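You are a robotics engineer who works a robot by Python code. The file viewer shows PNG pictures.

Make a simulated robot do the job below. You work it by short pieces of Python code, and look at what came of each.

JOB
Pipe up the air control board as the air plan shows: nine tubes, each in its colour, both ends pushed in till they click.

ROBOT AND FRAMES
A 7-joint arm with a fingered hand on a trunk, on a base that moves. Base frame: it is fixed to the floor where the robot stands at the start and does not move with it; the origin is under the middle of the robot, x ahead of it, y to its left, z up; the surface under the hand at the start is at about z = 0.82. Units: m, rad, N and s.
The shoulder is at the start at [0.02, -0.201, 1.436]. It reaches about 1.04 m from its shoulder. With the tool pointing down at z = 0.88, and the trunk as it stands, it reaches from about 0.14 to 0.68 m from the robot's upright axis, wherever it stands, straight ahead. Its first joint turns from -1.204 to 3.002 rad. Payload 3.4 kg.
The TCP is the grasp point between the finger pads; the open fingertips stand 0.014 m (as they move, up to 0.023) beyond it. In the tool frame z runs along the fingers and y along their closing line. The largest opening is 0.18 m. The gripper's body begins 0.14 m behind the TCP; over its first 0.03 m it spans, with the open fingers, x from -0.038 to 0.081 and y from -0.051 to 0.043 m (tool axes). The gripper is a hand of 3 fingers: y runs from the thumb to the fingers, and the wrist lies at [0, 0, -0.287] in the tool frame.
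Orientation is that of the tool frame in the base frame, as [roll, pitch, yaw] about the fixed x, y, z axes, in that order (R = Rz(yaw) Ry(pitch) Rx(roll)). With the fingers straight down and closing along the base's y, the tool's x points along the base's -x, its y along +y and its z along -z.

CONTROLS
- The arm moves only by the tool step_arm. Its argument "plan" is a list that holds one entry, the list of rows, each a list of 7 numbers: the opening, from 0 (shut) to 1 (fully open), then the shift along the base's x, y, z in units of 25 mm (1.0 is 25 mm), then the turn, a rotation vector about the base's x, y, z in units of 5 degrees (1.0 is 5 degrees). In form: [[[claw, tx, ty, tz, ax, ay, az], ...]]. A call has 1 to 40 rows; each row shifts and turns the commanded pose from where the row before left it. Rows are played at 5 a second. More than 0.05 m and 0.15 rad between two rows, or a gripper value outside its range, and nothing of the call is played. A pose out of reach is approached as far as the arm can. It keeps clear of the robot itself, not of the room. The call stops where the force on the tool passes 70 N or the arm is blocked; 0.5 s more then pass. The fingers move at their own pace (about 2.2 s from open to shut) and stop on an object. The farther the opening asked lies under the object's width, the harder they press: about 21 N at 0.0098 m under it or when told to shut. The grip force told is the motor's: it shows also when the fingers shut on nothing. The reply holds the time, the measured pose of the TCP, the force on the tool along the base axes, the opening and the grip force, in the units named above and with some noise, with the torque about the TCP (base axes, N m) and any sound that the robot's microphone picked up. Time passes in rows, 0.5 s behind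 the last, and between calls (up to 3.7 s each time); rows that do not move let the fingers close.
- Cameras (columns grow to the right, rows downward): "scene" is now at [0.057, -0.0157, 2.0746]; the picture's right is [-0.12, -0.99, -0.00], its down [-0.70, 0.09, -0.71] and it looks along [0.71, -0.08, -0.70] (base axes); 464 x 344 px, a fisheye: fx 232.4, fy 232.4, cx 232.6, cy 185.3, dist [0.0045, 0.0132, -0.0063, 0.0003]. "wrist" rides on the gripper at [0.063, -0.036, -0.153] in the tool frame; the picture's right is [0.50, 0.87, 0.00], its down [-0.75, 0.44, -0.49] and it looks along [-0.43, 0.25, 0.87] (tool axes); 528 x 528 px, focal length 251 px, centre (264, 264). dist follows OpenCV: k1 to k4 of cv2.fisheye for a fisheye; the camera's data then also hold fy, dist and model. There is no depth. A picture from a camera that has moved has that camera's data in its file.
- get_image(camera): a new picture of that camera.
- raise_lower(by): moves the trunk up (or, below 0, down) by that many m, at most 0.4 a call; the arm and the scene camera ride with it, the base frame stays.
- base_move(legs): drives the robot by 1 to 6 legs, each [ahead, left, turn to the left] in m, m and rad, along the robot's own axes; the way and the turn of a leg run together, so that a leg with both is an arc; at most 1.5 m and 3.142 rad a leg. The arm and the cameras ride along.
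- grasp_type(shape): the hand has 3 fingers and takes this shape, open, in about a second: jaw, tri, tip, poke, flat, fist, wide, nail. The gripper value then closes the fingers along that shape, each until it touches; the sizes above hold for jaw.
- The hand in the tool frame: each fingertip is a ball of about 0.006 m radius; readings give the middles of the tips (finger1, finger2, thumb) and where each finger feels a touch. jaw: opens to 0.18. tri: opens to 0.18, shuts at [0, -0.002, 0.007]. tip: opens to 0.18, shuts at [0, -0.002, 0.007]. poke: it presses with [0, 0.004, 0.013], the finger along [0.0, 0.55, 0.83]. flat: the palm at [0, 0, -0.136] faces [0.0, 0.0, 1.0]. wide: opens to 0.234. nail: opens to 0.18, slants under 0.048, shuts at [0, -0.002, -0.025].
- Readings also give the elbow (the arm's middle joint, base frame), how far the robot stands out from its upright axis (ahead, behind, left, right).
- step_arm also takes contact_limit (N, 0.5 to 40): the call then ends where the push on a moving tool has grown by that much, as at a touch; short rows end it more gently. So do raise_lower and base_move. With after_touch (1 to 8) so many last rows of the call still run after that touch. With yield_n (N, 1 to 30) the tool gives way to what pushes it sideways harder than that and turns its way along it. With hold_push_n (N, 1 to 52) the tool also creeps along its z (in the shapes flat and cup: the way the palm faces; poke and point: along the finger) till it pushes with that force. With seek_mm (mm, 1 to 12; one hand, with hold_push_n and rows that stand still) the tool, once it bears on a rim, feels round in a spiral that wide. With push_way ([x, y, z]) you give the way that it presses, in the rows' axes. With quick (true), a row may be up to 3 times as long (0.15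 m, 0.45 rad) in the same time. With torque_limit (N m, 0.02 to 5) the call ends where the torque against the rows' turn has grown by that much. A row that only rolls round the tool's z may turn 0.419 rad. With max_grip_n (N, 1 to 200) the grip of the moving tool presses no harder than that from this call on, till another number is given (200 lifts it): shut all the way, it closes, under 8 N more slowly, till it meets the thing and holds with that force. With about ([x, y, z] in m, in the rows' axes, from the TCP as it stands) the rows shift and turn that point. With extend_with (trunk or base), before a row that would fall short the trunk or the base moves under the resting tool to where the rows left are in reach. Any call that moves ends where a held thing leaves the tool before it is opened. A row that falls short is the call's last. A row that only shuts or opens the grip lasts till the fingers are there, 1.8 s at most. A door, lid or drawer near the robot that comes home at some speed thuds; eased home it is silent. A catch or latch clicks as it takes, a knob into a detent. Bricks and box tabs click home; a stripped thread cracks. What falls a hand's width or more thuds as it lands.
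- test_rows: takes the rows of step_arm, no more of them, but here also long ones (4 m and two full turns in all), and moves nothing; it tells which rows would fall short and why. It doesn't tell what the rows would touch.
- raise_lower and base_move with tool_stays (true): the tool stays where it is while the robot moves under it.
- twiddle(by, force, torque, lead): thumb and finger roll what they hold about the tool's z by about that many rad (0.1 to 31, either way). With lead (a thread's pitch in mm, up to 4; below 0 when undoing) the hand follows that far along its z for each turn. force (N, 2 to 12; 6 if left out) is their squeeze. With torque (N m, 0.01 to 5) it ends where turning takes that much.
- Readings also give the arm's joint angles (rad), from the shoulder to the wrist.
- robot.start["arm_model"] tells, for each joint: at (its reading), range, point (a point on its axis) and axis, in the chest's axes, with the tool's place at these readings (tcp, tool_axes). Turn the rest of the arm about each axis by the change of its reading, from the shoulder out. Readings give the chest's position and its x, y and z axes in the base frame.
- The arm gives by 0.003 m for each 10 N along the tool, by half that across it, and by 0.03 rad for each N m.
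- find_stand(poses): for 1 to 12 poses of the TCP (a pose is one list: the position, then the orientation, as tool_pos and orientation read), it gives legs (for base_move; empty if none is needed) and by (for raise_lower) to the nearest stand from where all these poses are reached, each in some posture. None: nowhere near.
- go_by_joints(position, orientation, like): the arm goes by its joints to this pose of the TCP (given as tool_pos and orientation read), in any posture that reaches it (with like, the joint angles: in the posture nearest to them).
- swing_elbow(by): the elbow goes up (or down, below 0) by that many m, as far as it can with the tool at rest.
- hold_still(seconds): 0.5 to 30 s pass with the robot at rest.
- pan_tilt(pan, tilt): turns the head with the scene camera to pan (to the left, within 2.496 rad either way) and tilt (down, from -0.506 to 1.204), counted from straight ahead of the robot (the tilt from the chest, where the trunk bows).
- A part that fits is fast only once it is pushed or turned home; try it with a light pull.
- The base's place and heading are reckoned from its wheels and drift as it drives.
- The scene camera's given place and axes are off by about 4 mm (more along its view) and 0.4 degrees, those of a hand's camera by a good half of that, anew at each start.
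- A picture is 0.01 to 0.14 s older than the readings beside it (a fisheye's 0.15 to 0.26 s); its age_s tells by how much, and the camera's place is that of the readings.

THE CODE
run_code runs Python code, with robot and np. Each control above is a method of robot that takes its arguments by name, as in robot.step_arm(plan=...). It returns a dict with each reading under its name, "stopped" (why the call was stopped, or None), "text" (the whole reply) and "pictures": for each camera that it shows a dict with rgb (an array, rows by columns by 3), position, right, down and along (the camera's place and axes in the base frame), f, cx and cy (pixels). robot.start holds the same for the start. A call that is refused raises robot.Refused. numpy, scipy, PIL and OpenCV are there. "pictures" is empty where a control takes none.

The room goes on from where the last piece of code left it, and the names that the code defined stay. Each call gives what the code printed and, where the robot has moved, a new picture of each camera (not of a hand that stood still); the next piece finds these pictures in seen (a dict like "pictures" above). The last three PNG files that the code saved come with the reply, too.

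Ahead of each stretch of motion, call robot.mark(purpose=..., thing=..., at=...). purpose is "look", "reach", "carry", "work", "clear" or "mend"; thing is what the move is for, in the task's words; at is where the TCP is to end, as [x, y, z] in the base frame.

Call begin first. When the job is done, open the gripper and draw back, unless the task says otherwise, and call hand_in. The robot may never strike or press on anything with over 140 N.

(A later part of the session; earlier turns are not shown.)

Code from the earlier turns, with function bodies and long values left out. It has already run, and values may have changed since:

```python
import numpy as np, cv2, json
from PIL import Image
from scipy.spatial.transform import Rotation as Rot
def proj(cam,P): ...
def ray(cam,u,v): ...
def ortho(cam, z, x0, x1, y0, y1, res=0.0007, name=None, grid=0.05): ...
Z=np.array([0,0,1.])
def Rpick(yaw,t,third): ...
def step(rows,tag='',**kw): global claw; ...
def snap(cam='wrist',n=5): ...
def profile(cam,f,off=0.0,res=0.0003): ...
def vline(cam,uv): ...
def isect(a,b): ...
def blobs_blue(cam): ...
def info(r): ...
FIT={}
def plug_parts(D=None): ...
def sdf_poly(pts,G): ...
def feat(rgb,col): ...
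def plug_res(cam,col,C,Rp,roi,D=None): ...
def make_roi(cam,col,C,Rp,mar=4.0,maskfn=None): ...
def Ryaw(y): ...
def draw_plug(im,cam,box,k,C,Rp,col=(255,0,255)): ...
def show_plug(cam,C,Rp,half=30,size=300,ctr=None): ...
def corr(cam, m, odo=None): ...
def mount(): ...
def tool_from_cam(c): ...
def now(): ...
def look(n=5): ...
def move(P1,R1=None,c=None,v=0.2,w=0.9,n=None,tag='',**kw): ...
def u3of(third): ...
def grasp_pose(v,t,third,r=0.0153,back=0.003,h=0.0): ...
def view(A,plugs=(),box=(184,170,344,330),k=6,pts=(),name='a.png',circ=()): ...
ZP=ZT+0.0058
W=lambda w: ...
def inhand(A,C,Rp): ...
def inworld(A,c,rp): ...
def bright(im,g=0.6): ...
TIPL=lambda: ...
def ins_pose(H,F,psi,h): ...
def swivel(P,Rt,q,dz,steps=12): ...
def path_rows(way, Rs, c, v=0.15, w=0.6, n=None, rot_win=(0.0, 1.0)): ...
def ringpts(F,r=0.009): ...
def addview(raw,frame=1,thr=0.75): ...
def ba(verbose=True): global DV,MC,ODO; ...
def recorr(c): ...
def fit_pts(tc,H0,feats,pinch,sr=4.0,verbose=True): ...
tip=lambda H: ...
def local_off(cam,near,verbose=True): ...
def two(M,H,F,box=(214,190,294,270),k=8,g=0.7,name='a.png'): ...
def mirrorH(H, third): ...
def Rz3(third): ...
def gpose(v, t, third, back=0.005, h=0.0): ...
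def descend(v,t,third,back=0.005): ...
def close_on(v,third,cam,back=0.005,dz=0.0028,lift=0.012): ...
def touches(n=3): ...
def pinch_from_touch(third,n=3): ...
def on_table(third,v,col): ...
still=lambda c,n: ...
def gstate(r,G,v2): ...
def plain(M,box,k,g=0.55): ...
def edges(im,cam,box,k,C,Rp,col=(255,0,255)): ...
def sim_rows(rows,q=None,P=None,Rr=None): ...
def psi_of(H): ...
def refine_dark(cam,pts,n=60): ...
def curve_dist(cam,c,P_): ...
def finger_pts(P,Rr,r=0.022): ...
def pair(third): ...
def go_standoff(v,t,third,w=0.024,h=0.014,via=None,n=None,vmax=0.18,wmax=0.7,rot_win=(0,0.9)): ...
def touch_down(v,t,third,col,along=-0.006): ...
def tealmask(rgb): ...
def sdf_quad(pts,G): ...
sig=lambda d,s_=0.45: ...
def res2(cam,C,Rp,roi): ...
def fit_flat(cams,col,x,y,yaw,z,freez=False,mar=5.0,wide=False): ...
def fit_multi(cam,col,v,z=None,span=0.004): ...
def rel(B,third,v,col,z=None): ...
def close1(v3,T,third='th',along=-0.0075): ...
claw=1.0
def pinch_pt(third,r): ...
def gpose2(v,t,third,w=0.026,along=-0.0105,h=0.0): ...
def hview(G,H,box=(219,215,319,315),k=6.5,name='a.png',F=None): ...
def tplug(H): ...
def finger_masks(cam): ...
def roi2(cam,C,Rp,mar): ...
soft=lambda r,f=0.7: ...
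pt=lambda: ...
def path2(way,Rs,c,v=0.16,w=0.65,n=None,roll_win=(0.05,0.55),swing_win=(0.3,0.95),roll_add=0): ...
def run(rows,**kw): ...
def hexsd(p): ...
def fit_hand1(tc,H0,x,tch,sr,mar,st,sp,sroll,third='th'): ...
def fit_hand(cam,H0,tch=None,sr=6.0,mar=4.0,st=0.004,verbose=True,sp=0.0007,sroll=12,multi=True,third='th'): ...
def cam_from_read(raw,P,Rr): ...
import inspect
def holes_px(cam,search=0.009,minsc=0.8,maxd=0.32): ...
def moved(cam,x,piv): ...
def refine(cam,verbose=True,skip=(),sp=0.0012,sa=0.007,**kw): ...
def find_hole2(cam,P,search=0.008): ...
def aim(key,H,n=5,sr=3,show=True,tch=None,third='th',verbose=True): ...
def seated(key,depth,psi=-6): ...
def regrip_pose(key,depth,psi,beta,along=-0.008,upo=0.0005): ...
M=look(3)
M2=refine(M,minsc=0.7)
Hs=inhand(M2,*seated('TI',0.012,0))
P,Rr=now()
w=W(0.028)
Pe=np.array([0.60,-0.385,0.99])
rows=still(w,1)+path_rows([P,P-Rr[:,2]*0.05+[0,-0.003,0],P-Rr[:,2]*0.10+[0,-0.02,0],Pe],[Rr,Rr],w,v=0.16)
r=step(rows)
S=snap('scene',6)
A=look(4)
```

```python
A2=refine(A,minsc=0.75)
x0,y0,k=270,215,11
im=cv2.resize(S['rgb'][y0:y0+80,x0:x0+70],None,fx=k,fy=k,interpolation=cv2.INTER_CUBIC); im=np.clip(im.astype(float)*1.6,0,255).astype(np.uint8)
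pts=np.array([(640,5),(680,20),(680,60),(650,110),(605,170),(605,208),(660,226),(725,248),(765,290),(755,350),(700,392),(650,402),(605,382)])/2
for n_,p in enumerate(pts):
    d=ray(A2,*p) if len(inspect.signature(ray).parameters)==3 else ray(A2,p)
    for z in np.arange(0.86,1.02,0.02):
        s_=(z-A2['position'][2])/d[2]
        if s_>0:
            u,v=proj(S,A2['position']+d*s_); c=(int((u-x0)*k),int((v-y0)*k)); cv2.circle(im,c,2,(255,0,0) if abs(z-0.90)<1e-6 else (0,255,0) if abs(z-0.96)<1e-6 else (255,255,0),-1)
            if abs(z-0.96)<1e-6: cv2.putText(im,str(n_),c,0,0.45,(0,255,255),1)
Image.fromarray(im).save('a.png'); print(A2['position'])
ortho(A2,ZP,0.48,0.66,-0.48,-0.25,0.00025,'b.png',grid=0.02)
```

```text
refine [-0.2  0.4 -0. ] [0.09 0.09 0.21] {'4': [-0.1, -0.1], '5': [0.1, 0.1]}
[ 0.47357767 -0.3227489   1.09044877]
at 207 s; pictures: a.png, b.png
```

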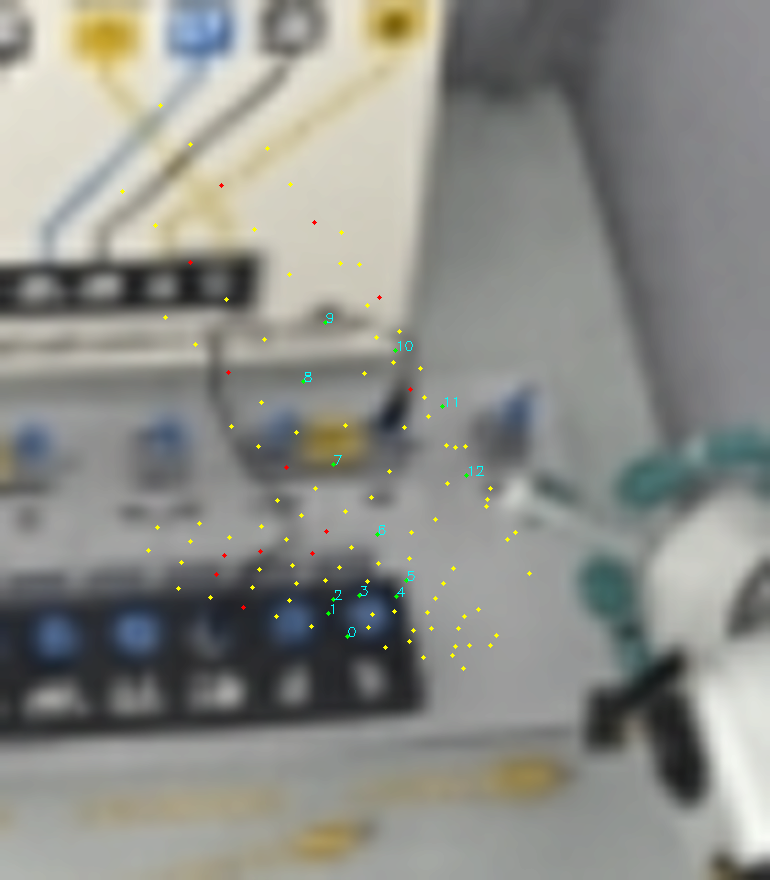

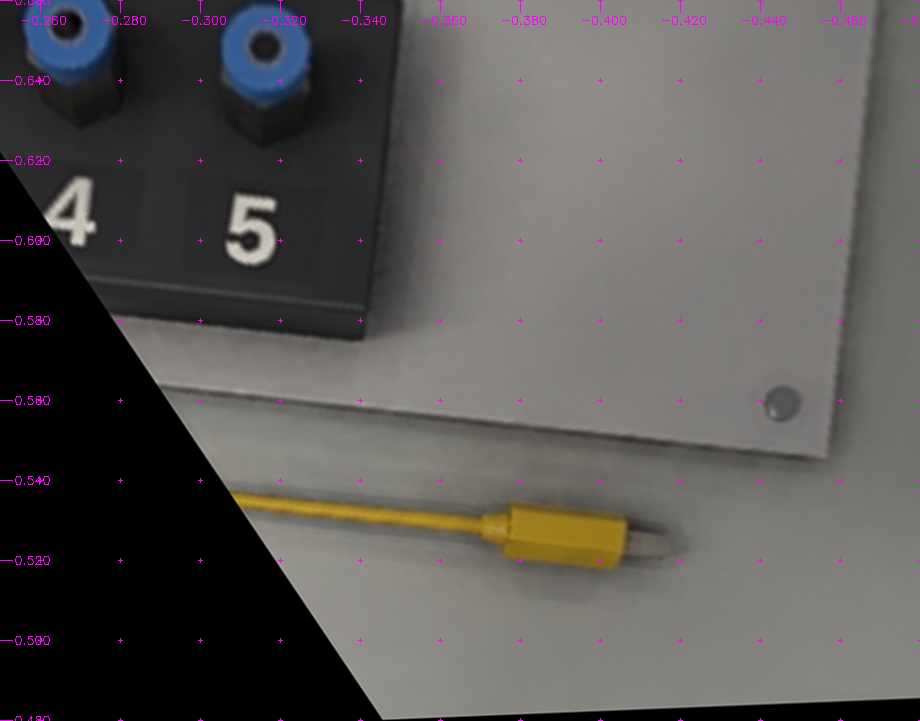

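```python
v=np.array([0.470,0.125,np.radians(82.5),ZP]); T_=26
Pg,Rg=gpose2(v,T_,'th',0.022,along=-0.0125,h=0.03); P,Rr=now()
rows=path2([P,[0.50,-0.30,1.0],[0.46,0.05,0.97],Pg+[0,0,0.04],Pg],[Rr,Rg],W(0.022),v=0.22,w=0.7,roll_win=(0.0,0.8),swing_win=(0.0,0.85)); print(len(rows)); o=sim_rows(rows)
print(robot.test_rows(plan=[rows])['text'][:600])
```

```text
22
min wall gap elbow 0.098 wrist 0.071 err 0.0000 min|q6| 1.07 end q [-0.14 -0.01 -0.27  1.99  0.37 -1.68  2.04] elb [ 0.09 -0.03  1.05]
every row is in reach
fingertips at the last pose, as now bent (base frame): [[0.487, 0.108, 0.855], [0.451, 0.113, 0.855], [0.472, 0.137, 0.868]]
at 207 s; pictures: scene, wrist
```

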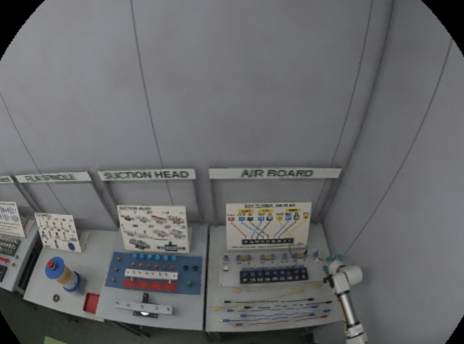

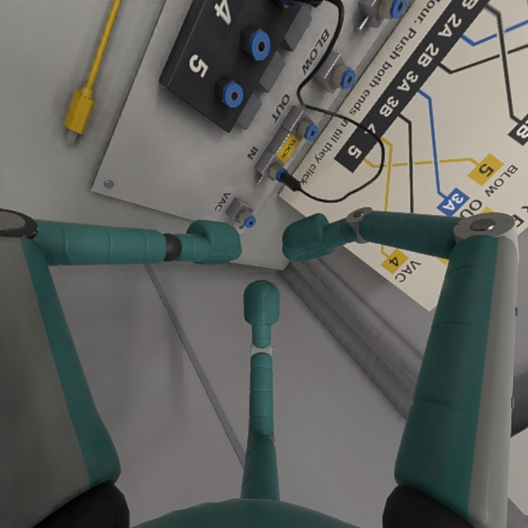

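```python
robot.mark(purpose='reach',thing='blue tube for TUCK OUT–3A, left plug',at=(Pg-[0,0,0.03]).tolist())
r=step(rows); info(r)
B=look(5); v2,T=rel(B,'th',v,'blue')
def oview(B,v2,name='a.png',half=0.07):
    ortho(B,ZP,v2[0]-half,v2[0]+half,v2[1]-half,v2[1]+half,0.0002,name,grid=0.02)
oview(B,v2,'b.png'); hview(B,inhand(B,v2[[0,1,3]],Ryaw(v2[2])),box=(204,200,334,330),k=4.2)
```

```text
t 212.4 stop: None pos [0.4712, 0.132, 0.8356] F [-0.3, -0.4, 0.3] T [0.02, -0.04, -0.04] w 0.0216 ff 0.1 q [-0.122, 0.131, -0.374, 2.016, 0.464, -1.611, 2.169] elb [0.1025, -0.0727, 1.0527]
  tips [[0.0148, 0.0094, -0.0249], [-0.015, 0.009, -0.0238], [-0.0006, -0.017, -0.0249]] {}
plug [0.4687 0.1239] 82.1 e 0.55 tips(al,lat,up) mm [[-8.9, -18.2, 29.6], [-8.5, 11.6, 28.8], [14.6, -2.5, 41.1]]
at 212 s; pictures: scene, wrist, b.png, a.png
```

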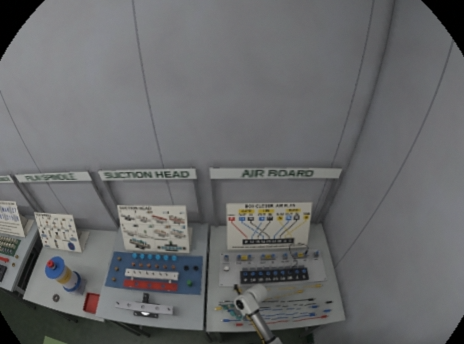

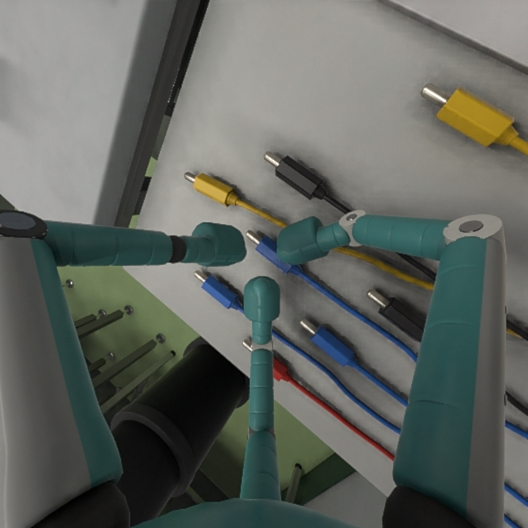

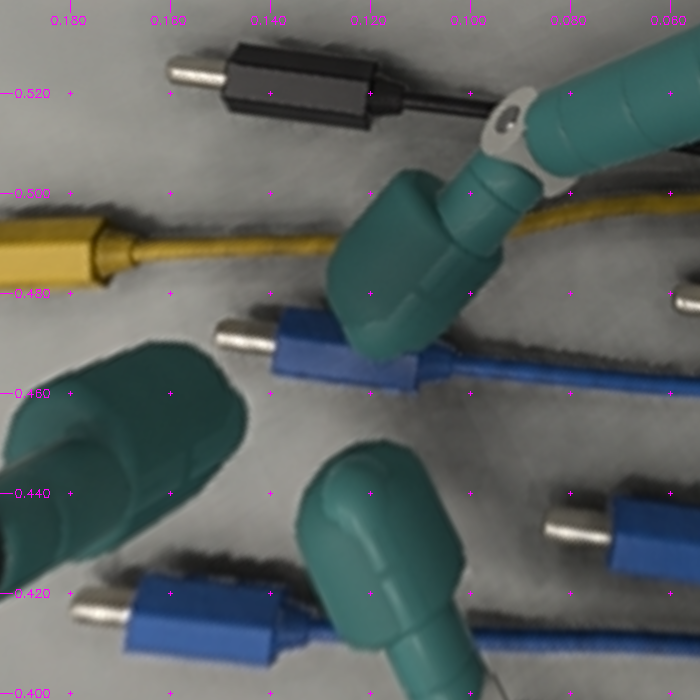

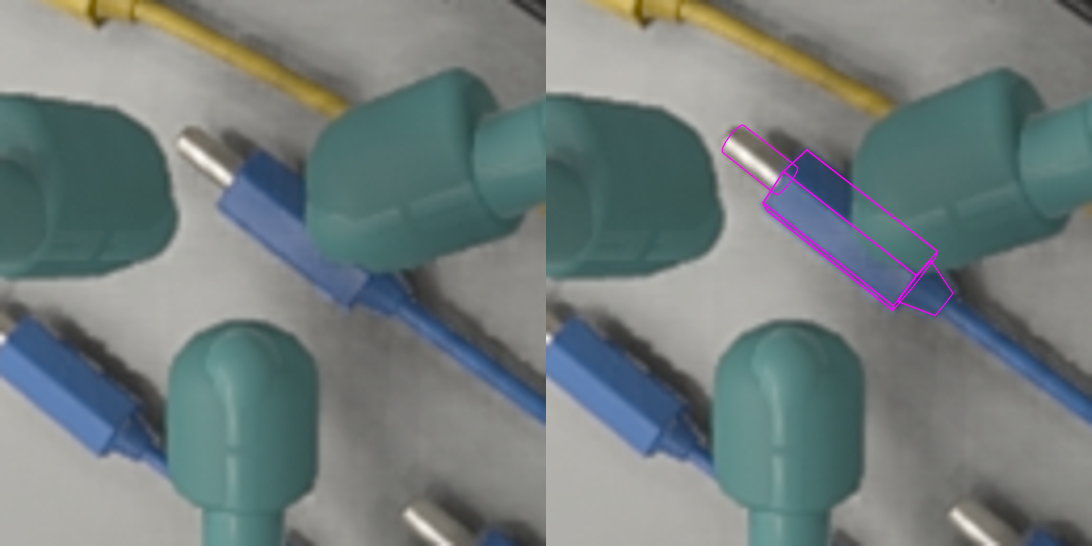

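```python
def land(B,v2,T,t,along=-0.0125,lat=0.0,lim=2.5,c=None):
    c=claw if c is None else c
    a=np.array([np.cos(v2[2]),np.sin(v2[2]),0]); b=np.cross(Z,a); m=T[:2].mean(0)
    sh=(b*(lat-m[1])+a*(along-m[0]))/0.025; rv=np.degrees(Rot.from_matrix(Rpick(v2[2],t,'th')@B['tool'][1].T).as_rotvec())/5
    h=m[2]-0.0015; k=max(1,int(np.ceil(max(np.abs(rv).max()/0.8,np.linalg.norm(sh)*0.025/0.004,(h-0.011)/0.0045))))
    d1=max(h-0.011,0); piv=B['tool'][1]@np.array([0,0.008,-0.025])
    rows=[[c,*(sh/k+[0,0,-d1/k/0.025]),*(rv/k)]]*k+[[c,0,0,-0.0028/0.025,0,0,0]]*int(np.ceil((h-d1+0.007)/0.0028))
    r=step(rows,contact_limit=lim,about=piv.tolist()); info(r)
    B2=look(5); v3,T3=rel(B2,'th',v2,None); hview(B2,inhand(B2,v3[[0,1,3]],Ryaw(v3[2])),box=(204,200,334,330),k=4.2); return B2,v3,T3
B2,v3,T3=land(B,v2,T,T_)
```

```text
t 214.9 stop: stopped in row 10: the force on the tool changed by as much as was asked; the commanded pose now lies on the row's line, as far along as the tool got pos [0.468, 0.1272, 0.809] F [-0.4, 0.3, 2.7] T [-0.06, -0.05, -0.03] w 0.022 ff 0.0 q [-0.143, 0.133, -0.367, 1.962, 0.457, -1.543, 2.136] elb [0.0916, -0.0738, 1.0518]
  tips [[0.0149, 0.0085, -0.0248], [-0.015, 0.009, -0.0238], [-0.0006, -0.017, -0.0249]] {'stopped in row 10': "the force on the tool changed by as much as was asked; the commanded pose now lies on the row's line, as far along as the tool got"}
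plug [0.4678 0.1233] 81.6 e 0.71 tips(al,lat,up) mm [[-12.4, -14.4, 2.5], [-12.8, 15.5, 1.4], [10.3, 1.4, 13.7]]
at 215 s; pictures: scene, wrist, a.png
```

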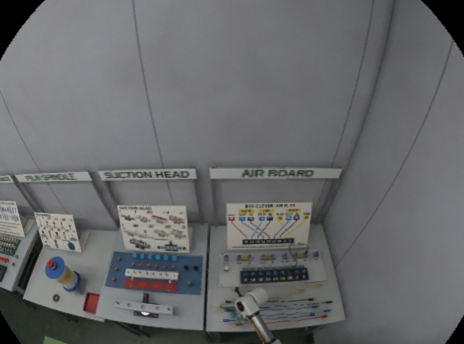

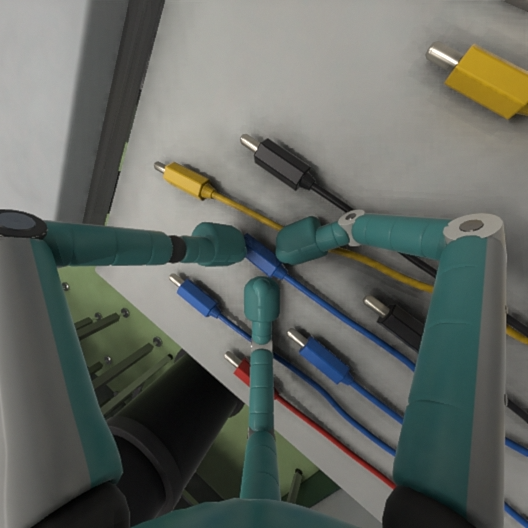

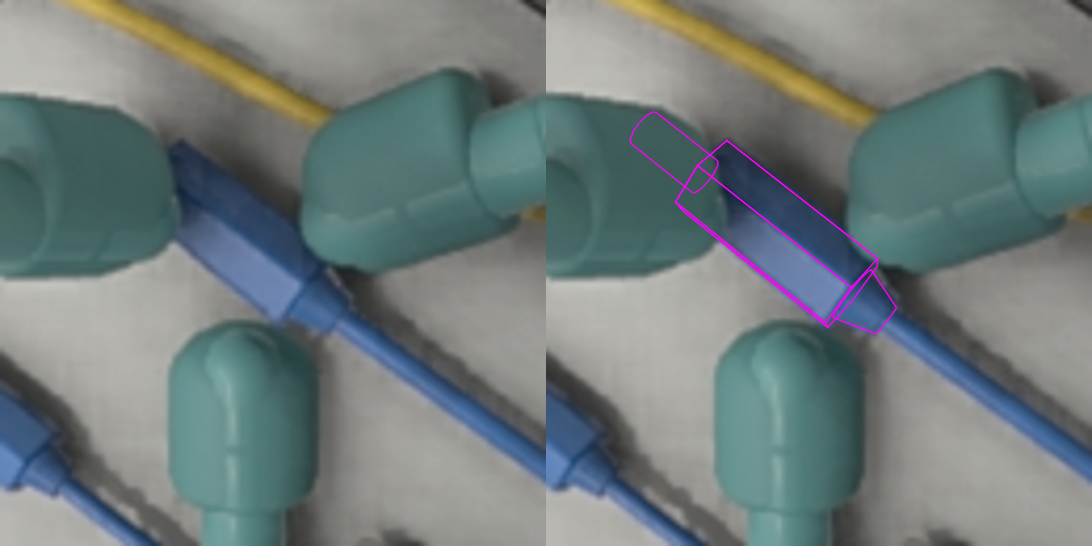

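```python
def close_on(v3,push=3.5,g=6,n=4):
    r=step(still(0.0,n),hold_push_n=push,push_way=[0,0,-1],max_grip_n=g); info(r)
    G=look(5); gstate(r,G,v3); H0=inhand(G,v3[[0,1,3]],Ryaw(v3[2]))
    if all(t is not None for t in r.get('touch',[None])): H=fit_hand(G,H0,sr=5)
    else: H=H0
    hview(G,H,box=(204,200,334,330),k=4.2); return G,H
G,H=close_on(v3)
```

```text
t 216.5 stop: None pos [0.4677, 0.1286, 0.8131] F [-1.0, 1.0, 5.3] T [-0.09, -0.01, 0.01] w 0.0078 ff 5.0 q [-0.145, 0.131, -0.363, 1.972, 0.456, -1.546, 2.145] elb [0.0956, -0.0768, 1.0518]
  tips [[0.0118, 0.0066, -0.026], [-0.0114, 0.0049, -0.0242], [0.0001, -0.0063, -0.0256]] {'mean force': [0.04, 1.3, 6.89], 'touch': [[0.0064, 0.0073, -0.0198], [-0.005, 0.0061, -0.0188], [0.0002, -0.004, -0.019]]}
  tips [[-9.9, -11.3, 9.1], [-7.6, 11.9, 8.2], [1.9, 0.5, 14.4]] touch [[-7.8, -5.9, 3.2], [-6.3, 5.5, 2.8], [2.7, 0.4, 7.4]]
shift [-0.8 -0.   2.7] rot [3.8 2.9 1.9] e 0.55 axis [-0.032 -0.874  0.485] beta 61.0 tip [ -0.2 -21.4  -3.7] touch [[-7.2, -5.6, 0.5], [-5.3, 5.7, -0.5], [3.2, 0.6, 4.9]]
at 216 s; pictures: scene, wrist, a.png
```

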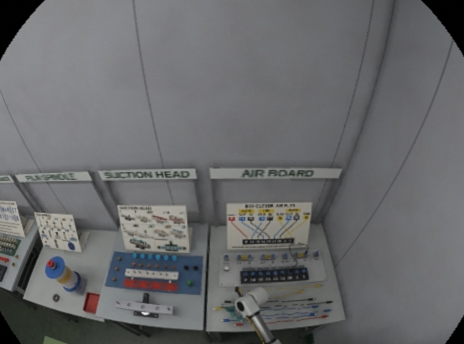

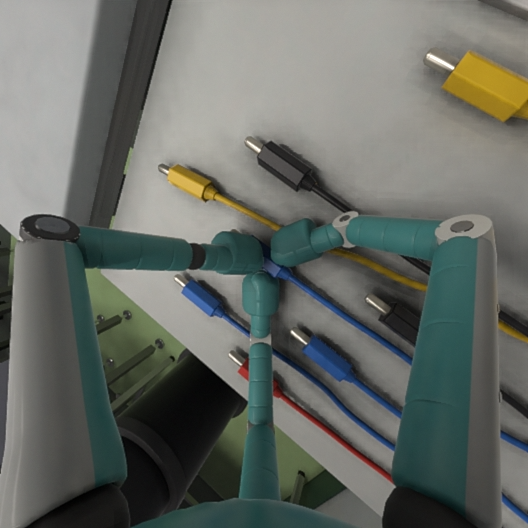

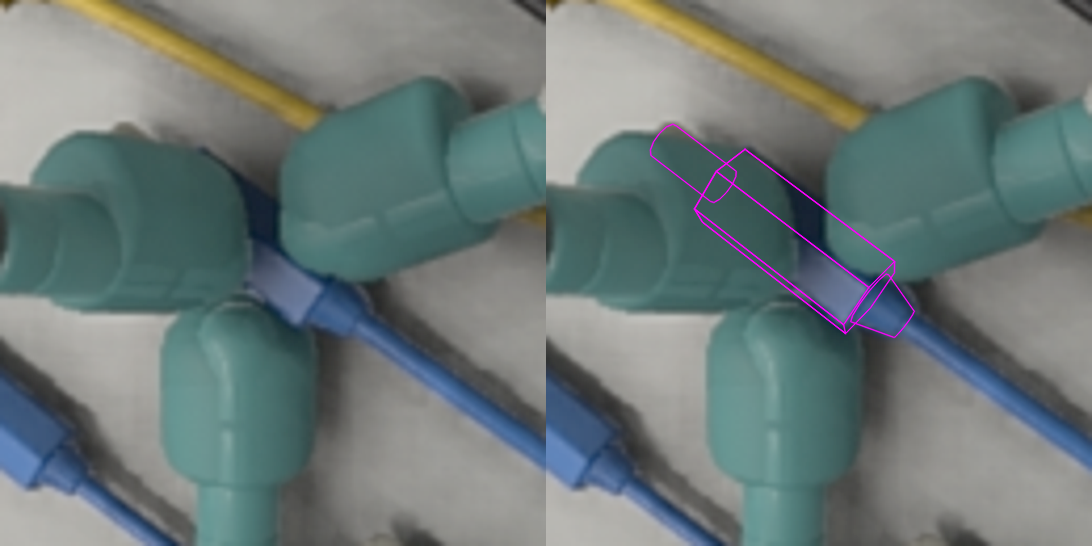

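```python
robot.mark(purpose='mend',thing='blue tube, left plug: grip it lower',at=(now()[0]-[0,0,0.004]).tolist())
w=W(0.019)
r=step([[w,0,0,0,0,0,0],[w,0,0,-0.003/0.025,0,0,0],[w,0,0,-0.002/0.025,0,0,0]]); info(r)
B2=look(5); v3,T3=rel(B2,'th',v3,None); hview(B2,inhand(B2,v3[[0,1,3]],Ryaw(v3[2])),box=(204,200,334,330),k=4.2)
```

```text
t 218.6 stop: None pos [0.4704, 0.1268, 0.8098] F [-1.1, 0.1, 8.4] T [-0.03, -0.07, -0.01] w 0.0193 ff 0.1 q [-0.145, 0.129, -0.361, 1.96, 0.456, -1.534, 2.136] elb [0.0952, -0.0731, 1.052]
  tips [[0.0122, 0.0069, -0.0264], [-0.0143, 0.0082, -0.0239], [-0.0003, -0.0163, -0.0245]] {'touch': [None, [-0.0187, 0.0161, -0.0198], [-0.0011, -0.0161, -0.0184]]}
plug [0.4667 0.1222] 80.8 e 0.72 tips(al,lat,up) mm [[-10.3, -13.6, 5.6], [-10.8, 12.9, 2.7], [11.2, -0.7, 14.1]]
at 219 s; pictures: scene, wrist, a.png
```

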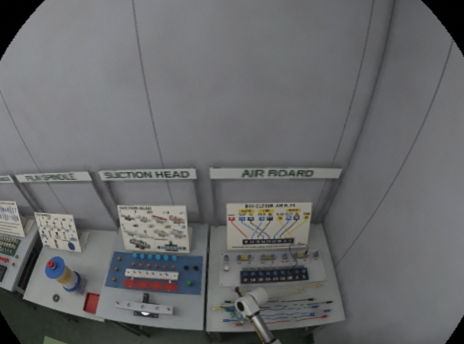

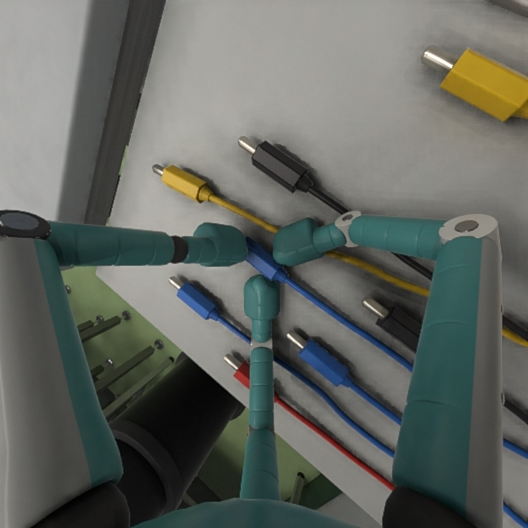

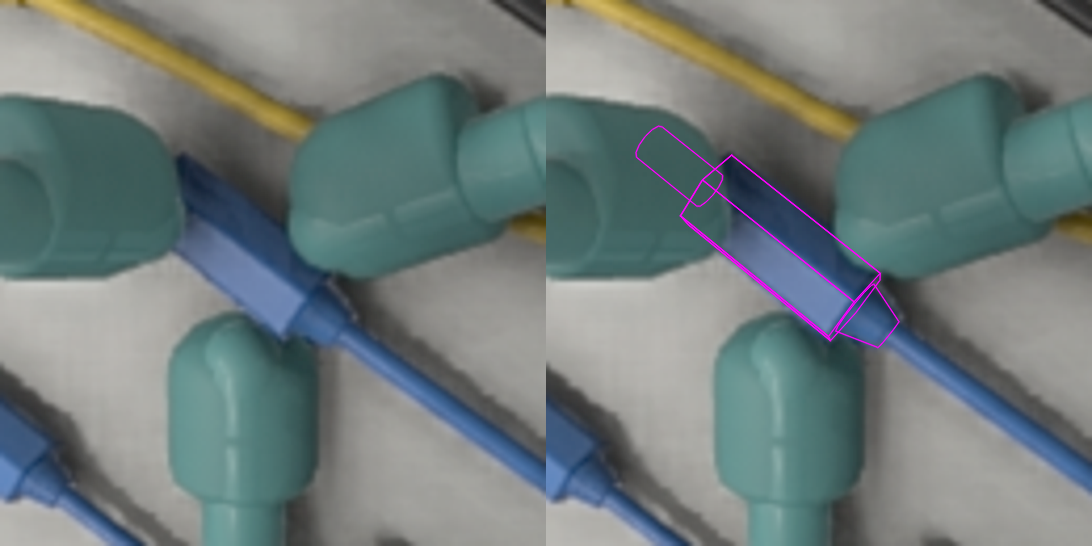

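```python
G,H=close_on(v3,push=10,g=6,n=3)
```

```text
t 219.7 stop: None pos [0.4705, 0.1304, 0.812] F [1.5, 3.6, 12.0] T [-0.03, 0.01, 0.01] w 0.0131 ff 0.2 q [-0.145, 0.127, -0.363, 1.962, 0.457, -1.536, 2.14] elb [0.0944, -0.0743, 1.0493]
  tips [[0.0121, 0.0071, -0.0255], [-0.0114, 0.0062, -0.0254], [0.0005, -0.0135, -0.0245]] {'mean force': [0.28, 2.02, 11.53], 'touch': [None, [-0.0074, 0.0093, -0.0193], [-0.0008, -0.0114, -0.0175]]}
  tips [[-8.1, -15.0, 5.2], [-7.6, 8.6, 5.3], [10.7, -3.0, 13.3]] touch [None, [-7.6, 4.5, -1.5], [11.9, -1.7, 6.1]]
at 220 s; pictures: scene, wrist, a.png
```

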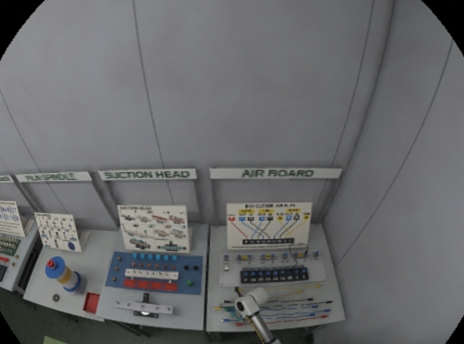

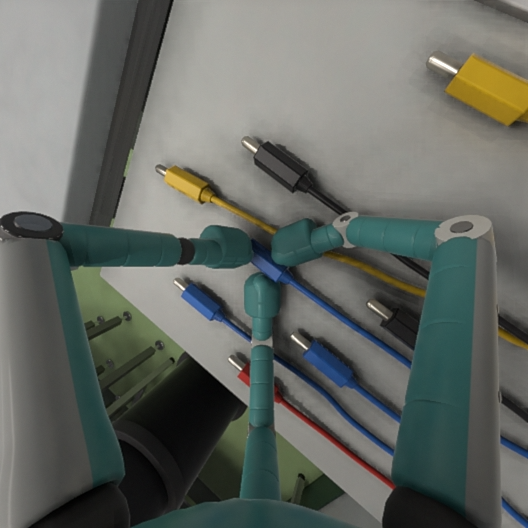

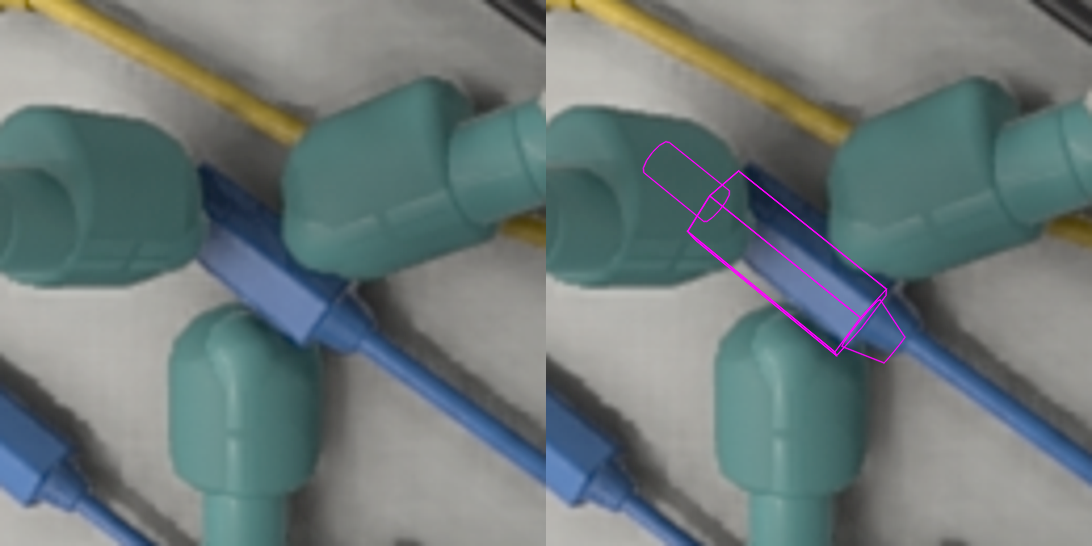

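```python
G,H=close_on(v3,push=8,g=7,n=4)
```

```text
t 220.7 stop: None pos [0.4688, 0.1281, 0.8111] F [0.0, 0.1, 5.8] T [-0.02, 0.0, -0.03] w 0.012 ff 7.2 q [-0.143, 0.129, -0.36, 1.962, 0.459, -1.539, 2.138] elb [0.0944, -0.0743, 1.0493]
  tips [[0.0116, 0.0049, -0.0252], [-0.0115, 0.0061, -0.0247], [-0.0004, -0.0079, -0.0281]] {'mean force': [-0.08, 2.11, 7.98], 'touch': [[0.0064, 0.0075, -0.0187], [-0.0069, 0.0075, -0.0183], [-0.0002, -0.0062, -0.0212]]}
  tips [[-7.3, -14.8, 4.7], [-8.6, 8.3, 3.7], [2.7, -2.6, 13.0]] touch [[-6.9, -9.6, -2.3], [-6.9, 3.7, -2.6], [4.2, -2.8, 6.0]]
shift [-0.4 -2.3 -0.3] rot [ 4.4 -1.4  0.9] e 0.59 axis [ 0.003 -0.908  0.42 ] beta 65.2 tip [ -0.7 -22.8  -6.7] touch [[-6.6, -7.4, -1.2], [-6.5, 5.9, -2.6], [4.8, -0.1, 6.2]]
at 221 s; pictures: scene, wrist, a.png
```

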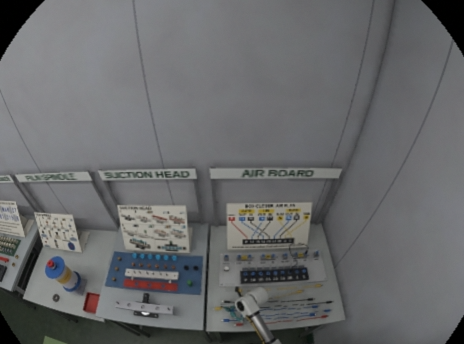

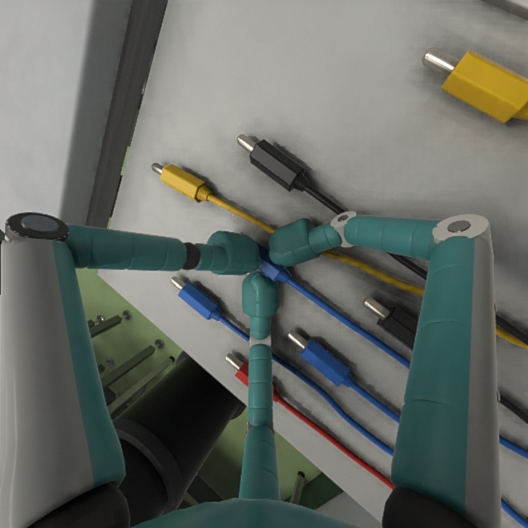

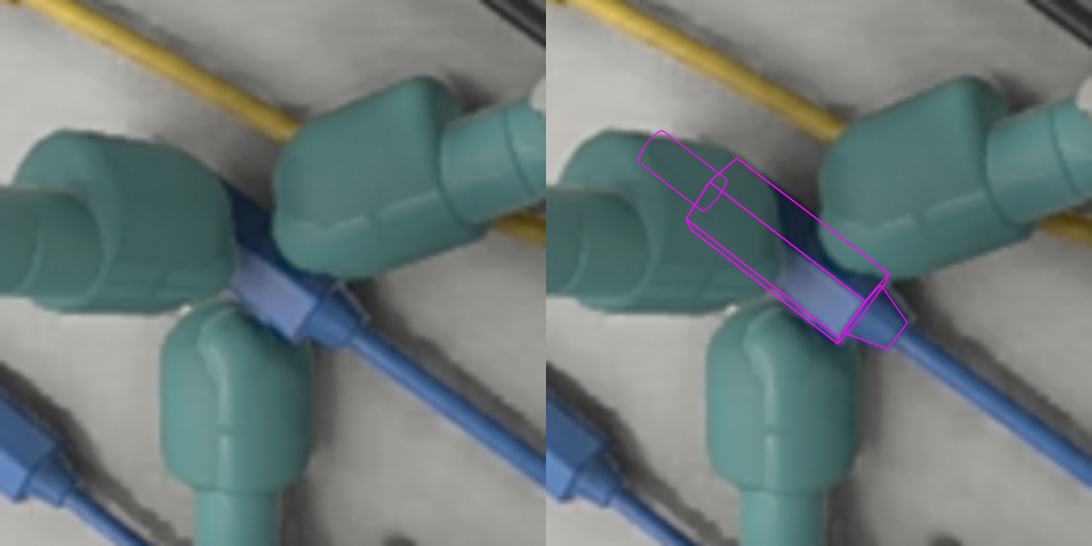

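```python
robot.mark(purpose='carry',thing='blue tube plug to port 3A',at=(FIT['3A']+[0.015,0,0.015]).tolist())
rows=[[0,0,0,z/0.025,0,0,0] for z in (0.004,0.006,0.008,0.010)]
r=step(rows,max_grip_n=8); info(r)
G=look(5); H=fit_hand(G,H,sr=8); hview(G,H,box=(204,200,334,330),k=4.2)
```

```text
t 222.1 stop: None pos [0.4703, 0.1271, 0.8351] F [-0.7, -0.6, 1.1] T [-0.03, 0.0, 0.01] w 0.0085 ff 8.1 q [-0.134, 0.124, -0.356, 2.023, 0.459, -1.607, 2.166] elb [0.0963, -0.0714, 1.0519]
  tips [[0.0118, 0.0038, -0.025], [-0.0118, 0.0039, -0.0255], [0.0006, -0.0049, -0.0282]] {'touch': [[0.0057, 0.0061, -0.0199], [-0.0055, 0.0056, -0.0197], [0.0014, -0.004, -0.0212]]}
shift [ 0.6 -1.  -0.1] rot [-0.2 18.3 -2.1] e 0.57 axis [ 0.014 -0.729  0.684] beta 46.8 tip [  0.6 -18.6   0.6] touch [[-6.1, -5.7, -1.6], [-5.7, 5.5, -2.2], [0.4, -0.7, 5.9]]
at 222 s; pictures: scene, wrist, a.png
```

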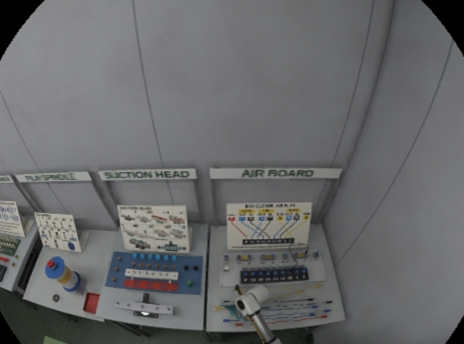

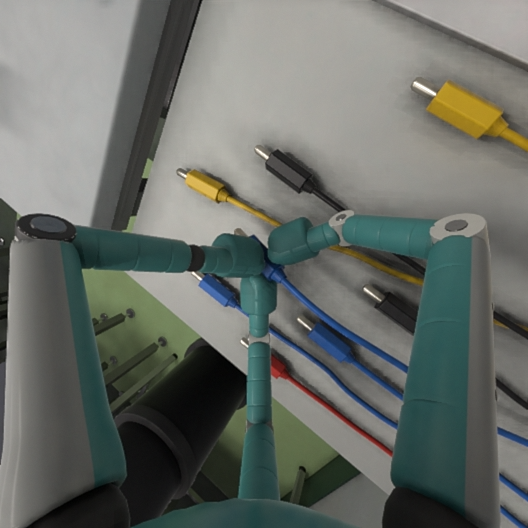

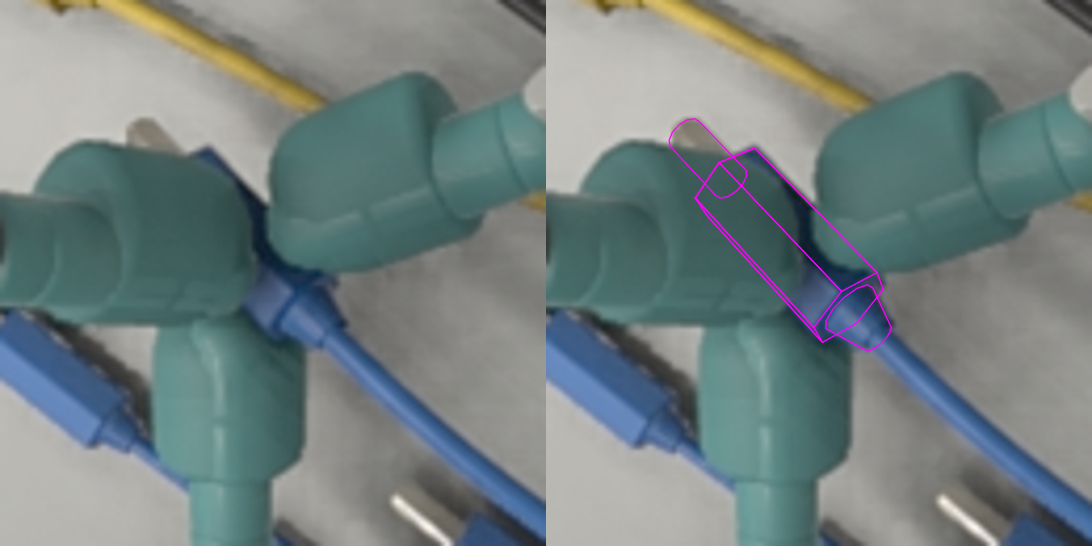

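```python
rows=[[0,0,-0.004/0.025,0.007/0.025,0,0,0]]*3
r=step(rows,max_grip_n=15); info(r)
G=look(5); H=fit_hand(G,H,sr=8); hview(G,H,box=(204,200,334,330),k=4.2)
```

```text
t 223.2 stop: None pos [0.4697, 0.1153, 0.856] F [0.9, 0.1, -0.4] T [0.0, -0.02, -0.02] w 0.008 ff 15.3 q [-0.134, 0.138, -0.33, 2.082, 0.483, -1.665, 2.175] elb [0.0959, -0.0804, 1.0503]
  tips [[0.0116, 0.0051, -0.0247], [-0.0118, 0.0039, -0.0255], [-0.0002, -0.0029, -0.0297]] {'touch': [[0.0063, 0.0059, -0.0183], [-0.0063, 0.0061, -0.0182], [0.0001, -0.0023, -0.0231]]}
shift [-0.1  0.1 -0.9] rot [ 0.7  4.2 -0.7] e 0.61 axis [ 0.02  -0.677  0.736] beta 42.6 tip [  0.5 -16.6   2.5] touch [[-4.5, -6.6, -1.9], [-4.8, 5.9, -3.3], [-2.6, 0.5, 6.8]]
at 223 s; pictures: scene, wrist, a.png
```

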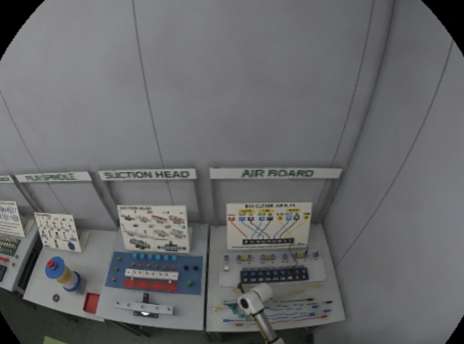

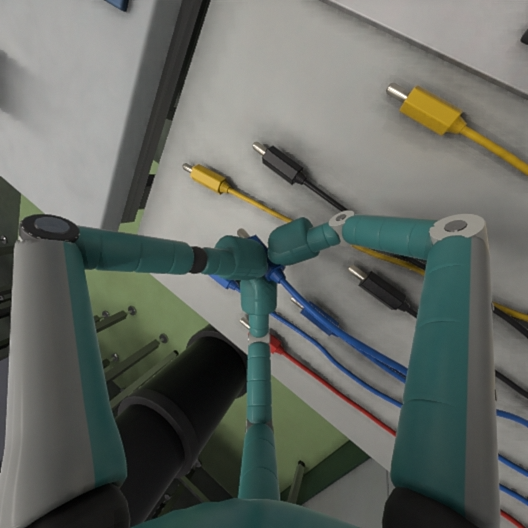

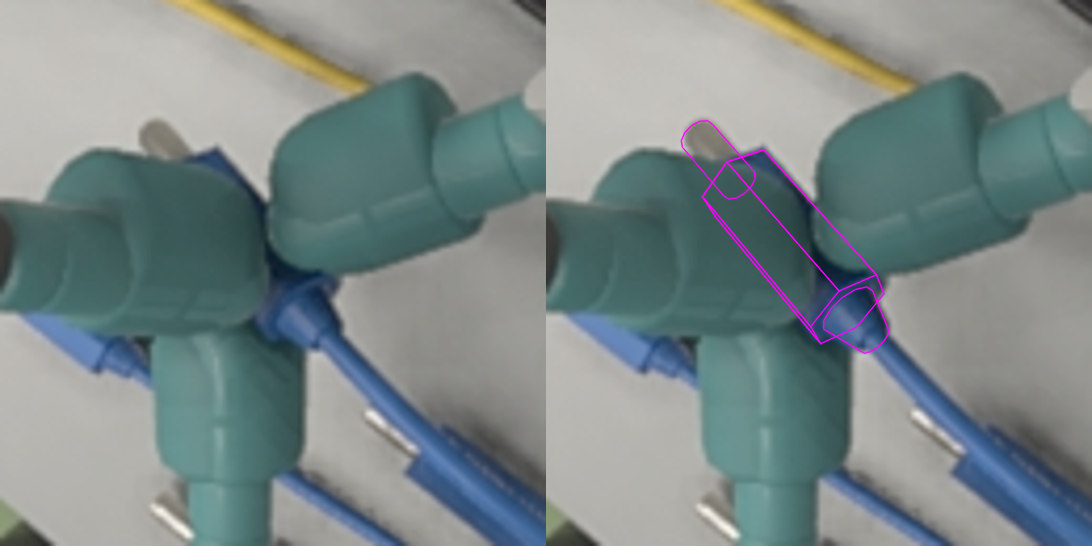

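```python
Pi,Ri=ins_pose(H,FIT['3A'],-32,0.016); P,Rr=now()
rows=path_rows([P,P+[0.0,-0.06,0.11],[0.56,-0.12,1.03],Pi+[-0.005,0,0.07],Pi],[Rr,Ri],0,v=0.16,w=0.6,rot_win=(0.0,0.85)); print(len(rows),Pi); o=sim_rows(rows)
t_=robot.test_rows(plan=[rows])['text']; print(t_[:300])
if t_.startswith('every row'):
    r=step(rows,max_grip_n=200); info(r)
    M,H,F,d=aim('3A',H,sr=5)
```

```text
21 [ 0.64397346 -0.19721889  0.89625074]
min wall gap elbow 0.116 wrist 0.353 err 0.0000 min|q6| 1.20 end q [ 0.12  0.83 -0.79  1.88 -0.1  -1.2   1.45] elb [ 0.17 -0.3   1.16]
every row is in reach
fingertips at the last pose, as now bent (base frame): [[0.636, -0.181, 0.92], [0.625, -0.201, 0.919], [0.622, -0.187, 0.918]]
t 228.3 stop: None pos [0.6422, -0.1986, 0.899] F [-0.7, 0.1, -0.5] T [0.02, 0.0, -0.04] w 0.0069 ff 20.9 q [0.117, 0.84, -0.798, 1.904, -0.105, -1.222, 1.464] elb [0.1724, -0.3054, 1.1643]
  tips [[0.0105, 0.0042, -0.0247], [-0.0104, 0.0045, -0.0251], [-0.0003, -0.0044, -0.0281]] {'touch': [[0.0059, 0.0057, -0.0202], [-0.0067, 0.0058, -0.0203], [0.0024, -0.0018, -0.0223]]}
refine [-1.3  0.3  0.8] [ 0.17  0.09 -0.  ] {'2A': [0.1, 0.1], '2B': [-0.1, 0.1], '3A': [0.0, 0.0], '4': [-0.3, 0.1], '5': [-0.1, 0.0], 'LI': [0.2, -0.2], 'LO': [-0.0, -0.0]}
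shift [ 0.4 -0.1 -1.1] rot [ 9.2 11.4 -1.8] e 0.51 axis [ 0.016 -0.516  0.856] beta 31.1 tip [  0.5 -11.9   6.6] touch [[-6.1, -6.1, 0.3], [-6.4, 6.1, -2.9], [-4.1, -0.8, 6.7]]
tip-F mm [ 4.1 -3.  18.1] axis tilt deg [10. -5.]
at 228 s; pictures: scene, wrist, a.png
```

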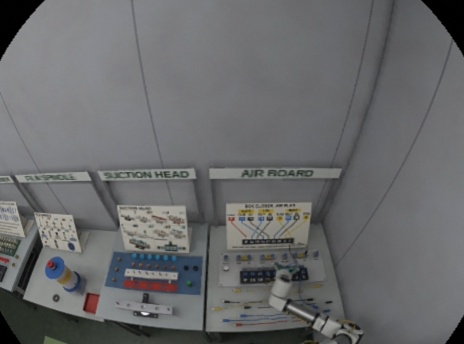

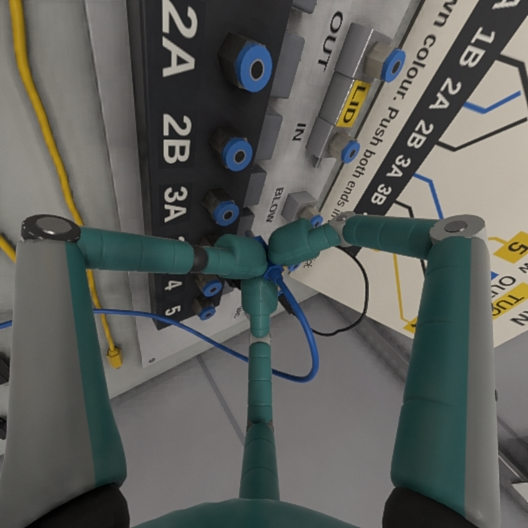

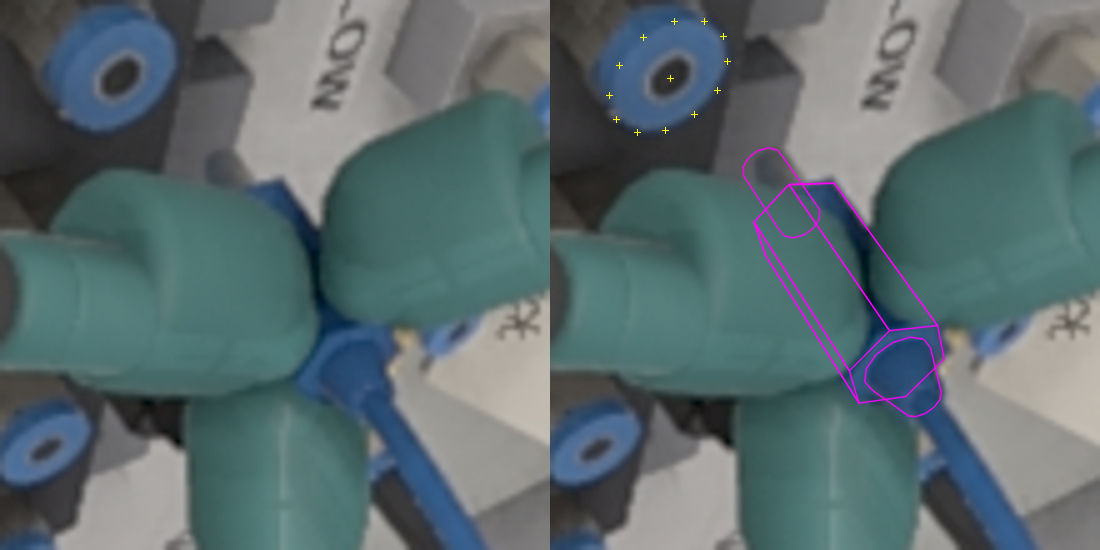

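```python
def approach(key,M,H,h,psi=None,n=None,**kw):
    # M: refined view; move so that the pin hangs plumb h above the hole
    Pt,Rt=M['tool']; C,Rp=inworld(M,*H); tp=C+Rp[:,0]*TIPL()
    if psi is None:
        ax=np.cross(Rp[:,0],-Z); rv=ax/max(np.linalg.norm(ax),1e-9)*np.arcsin(np.linalg.norm(ax))
    else: rv=Rot.from_matrix(ins_pose(H,FIT[key],psi,h)[1]@Rt.T).as_rotvec()
    d=FIT[key]+Z*h-tp; n=n or int(max(2,np.ceil(np.linalg.norm(rv)/0.06),np.ceil(np.linalg.norm(d)/0.005)))
    wl=np.diff(np.clip(np.linspace(0,1,n+1)*1.3,0,1)); wz=np.full(n,1/n)
    rows=[[0,d[0]*wl[i]/0.025,d[1]*wl[i]/0.025,d[2]*wz[i]/0.025,*(np.degrees(rv)*wl[i]/5)] for i in range(n)]
    r=step(rows,about=(tp-Pt).tolist(),**kw); info(r); return r
H=fit_hand(M,H,sr=6,multi=False)
r=approach('3A',M,H,0.004); M,H,F,d=aim('3A',H,sr=5)
```

```text
shift [-0. -0.  0.] rot [0.  0.2 0.1] e 0.51 axis [ 0.015 -0.513  0.858] beta 30.9 tip [  0.4 -11.8   6.7] touch [[-6.1, -6.1, 0.3], [-6.4, 6.1, -2.9], [-4.1, -0.7, 6.7]]
t 229.6 stop: None pos [0.6401, -0.1961, 0.8838] F [0.6, -0.4, 0.5] T [0.03, -0.02, 0.04] w 0.0069 ff 21.5 q [0.204, 0.84, -0.78, 1.894, 0.187, -1.288, 1.33] elb [0.1976, -0.3046, 1.1708]
  tips [[0.0105, 0.0042, -0.0247], [-0.0104, 0.0045, -0.0251], [-0.0003, -0.0044, -0.0281]] {'touch': [[0.0062, 0.007, -0.0206], [-0.0062, 0.0067, -0.0197], [0.0015, -0.0019, -0.0214]]}
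refine [-0.3 -0.3  1.1] [ 0.13  0.1  -0.01] {'2A': [0.1, 0.0], '2B': [-0.2, 0.0], '3A': [0.5, 0.5], '4': [-0.4, 0.0], '5': [-0.1, -0.1], 'LI': [0.2, -0.2], 'TO': [0.1, -0.1], 'LO': [-0.1, -0.0]}
shift [-0.3 -0.3 -0.5] rot [-16.5   1.4  -1.1] e 0.59 axis [ 0.031 -0.491  0.871] beta 29.5 tip [  1.  -10.6   7.1] touch [[-6.7, -6.2, -2.0], [-6.1, 6.2, -1.8], [-3.2, -1.6, 6.3]]
tip-F mm [0.5 1.7 4.6] axis tilt deg [ 1.8 -0.1]
at 230 s; pictures: scene, wrist, a.png
```

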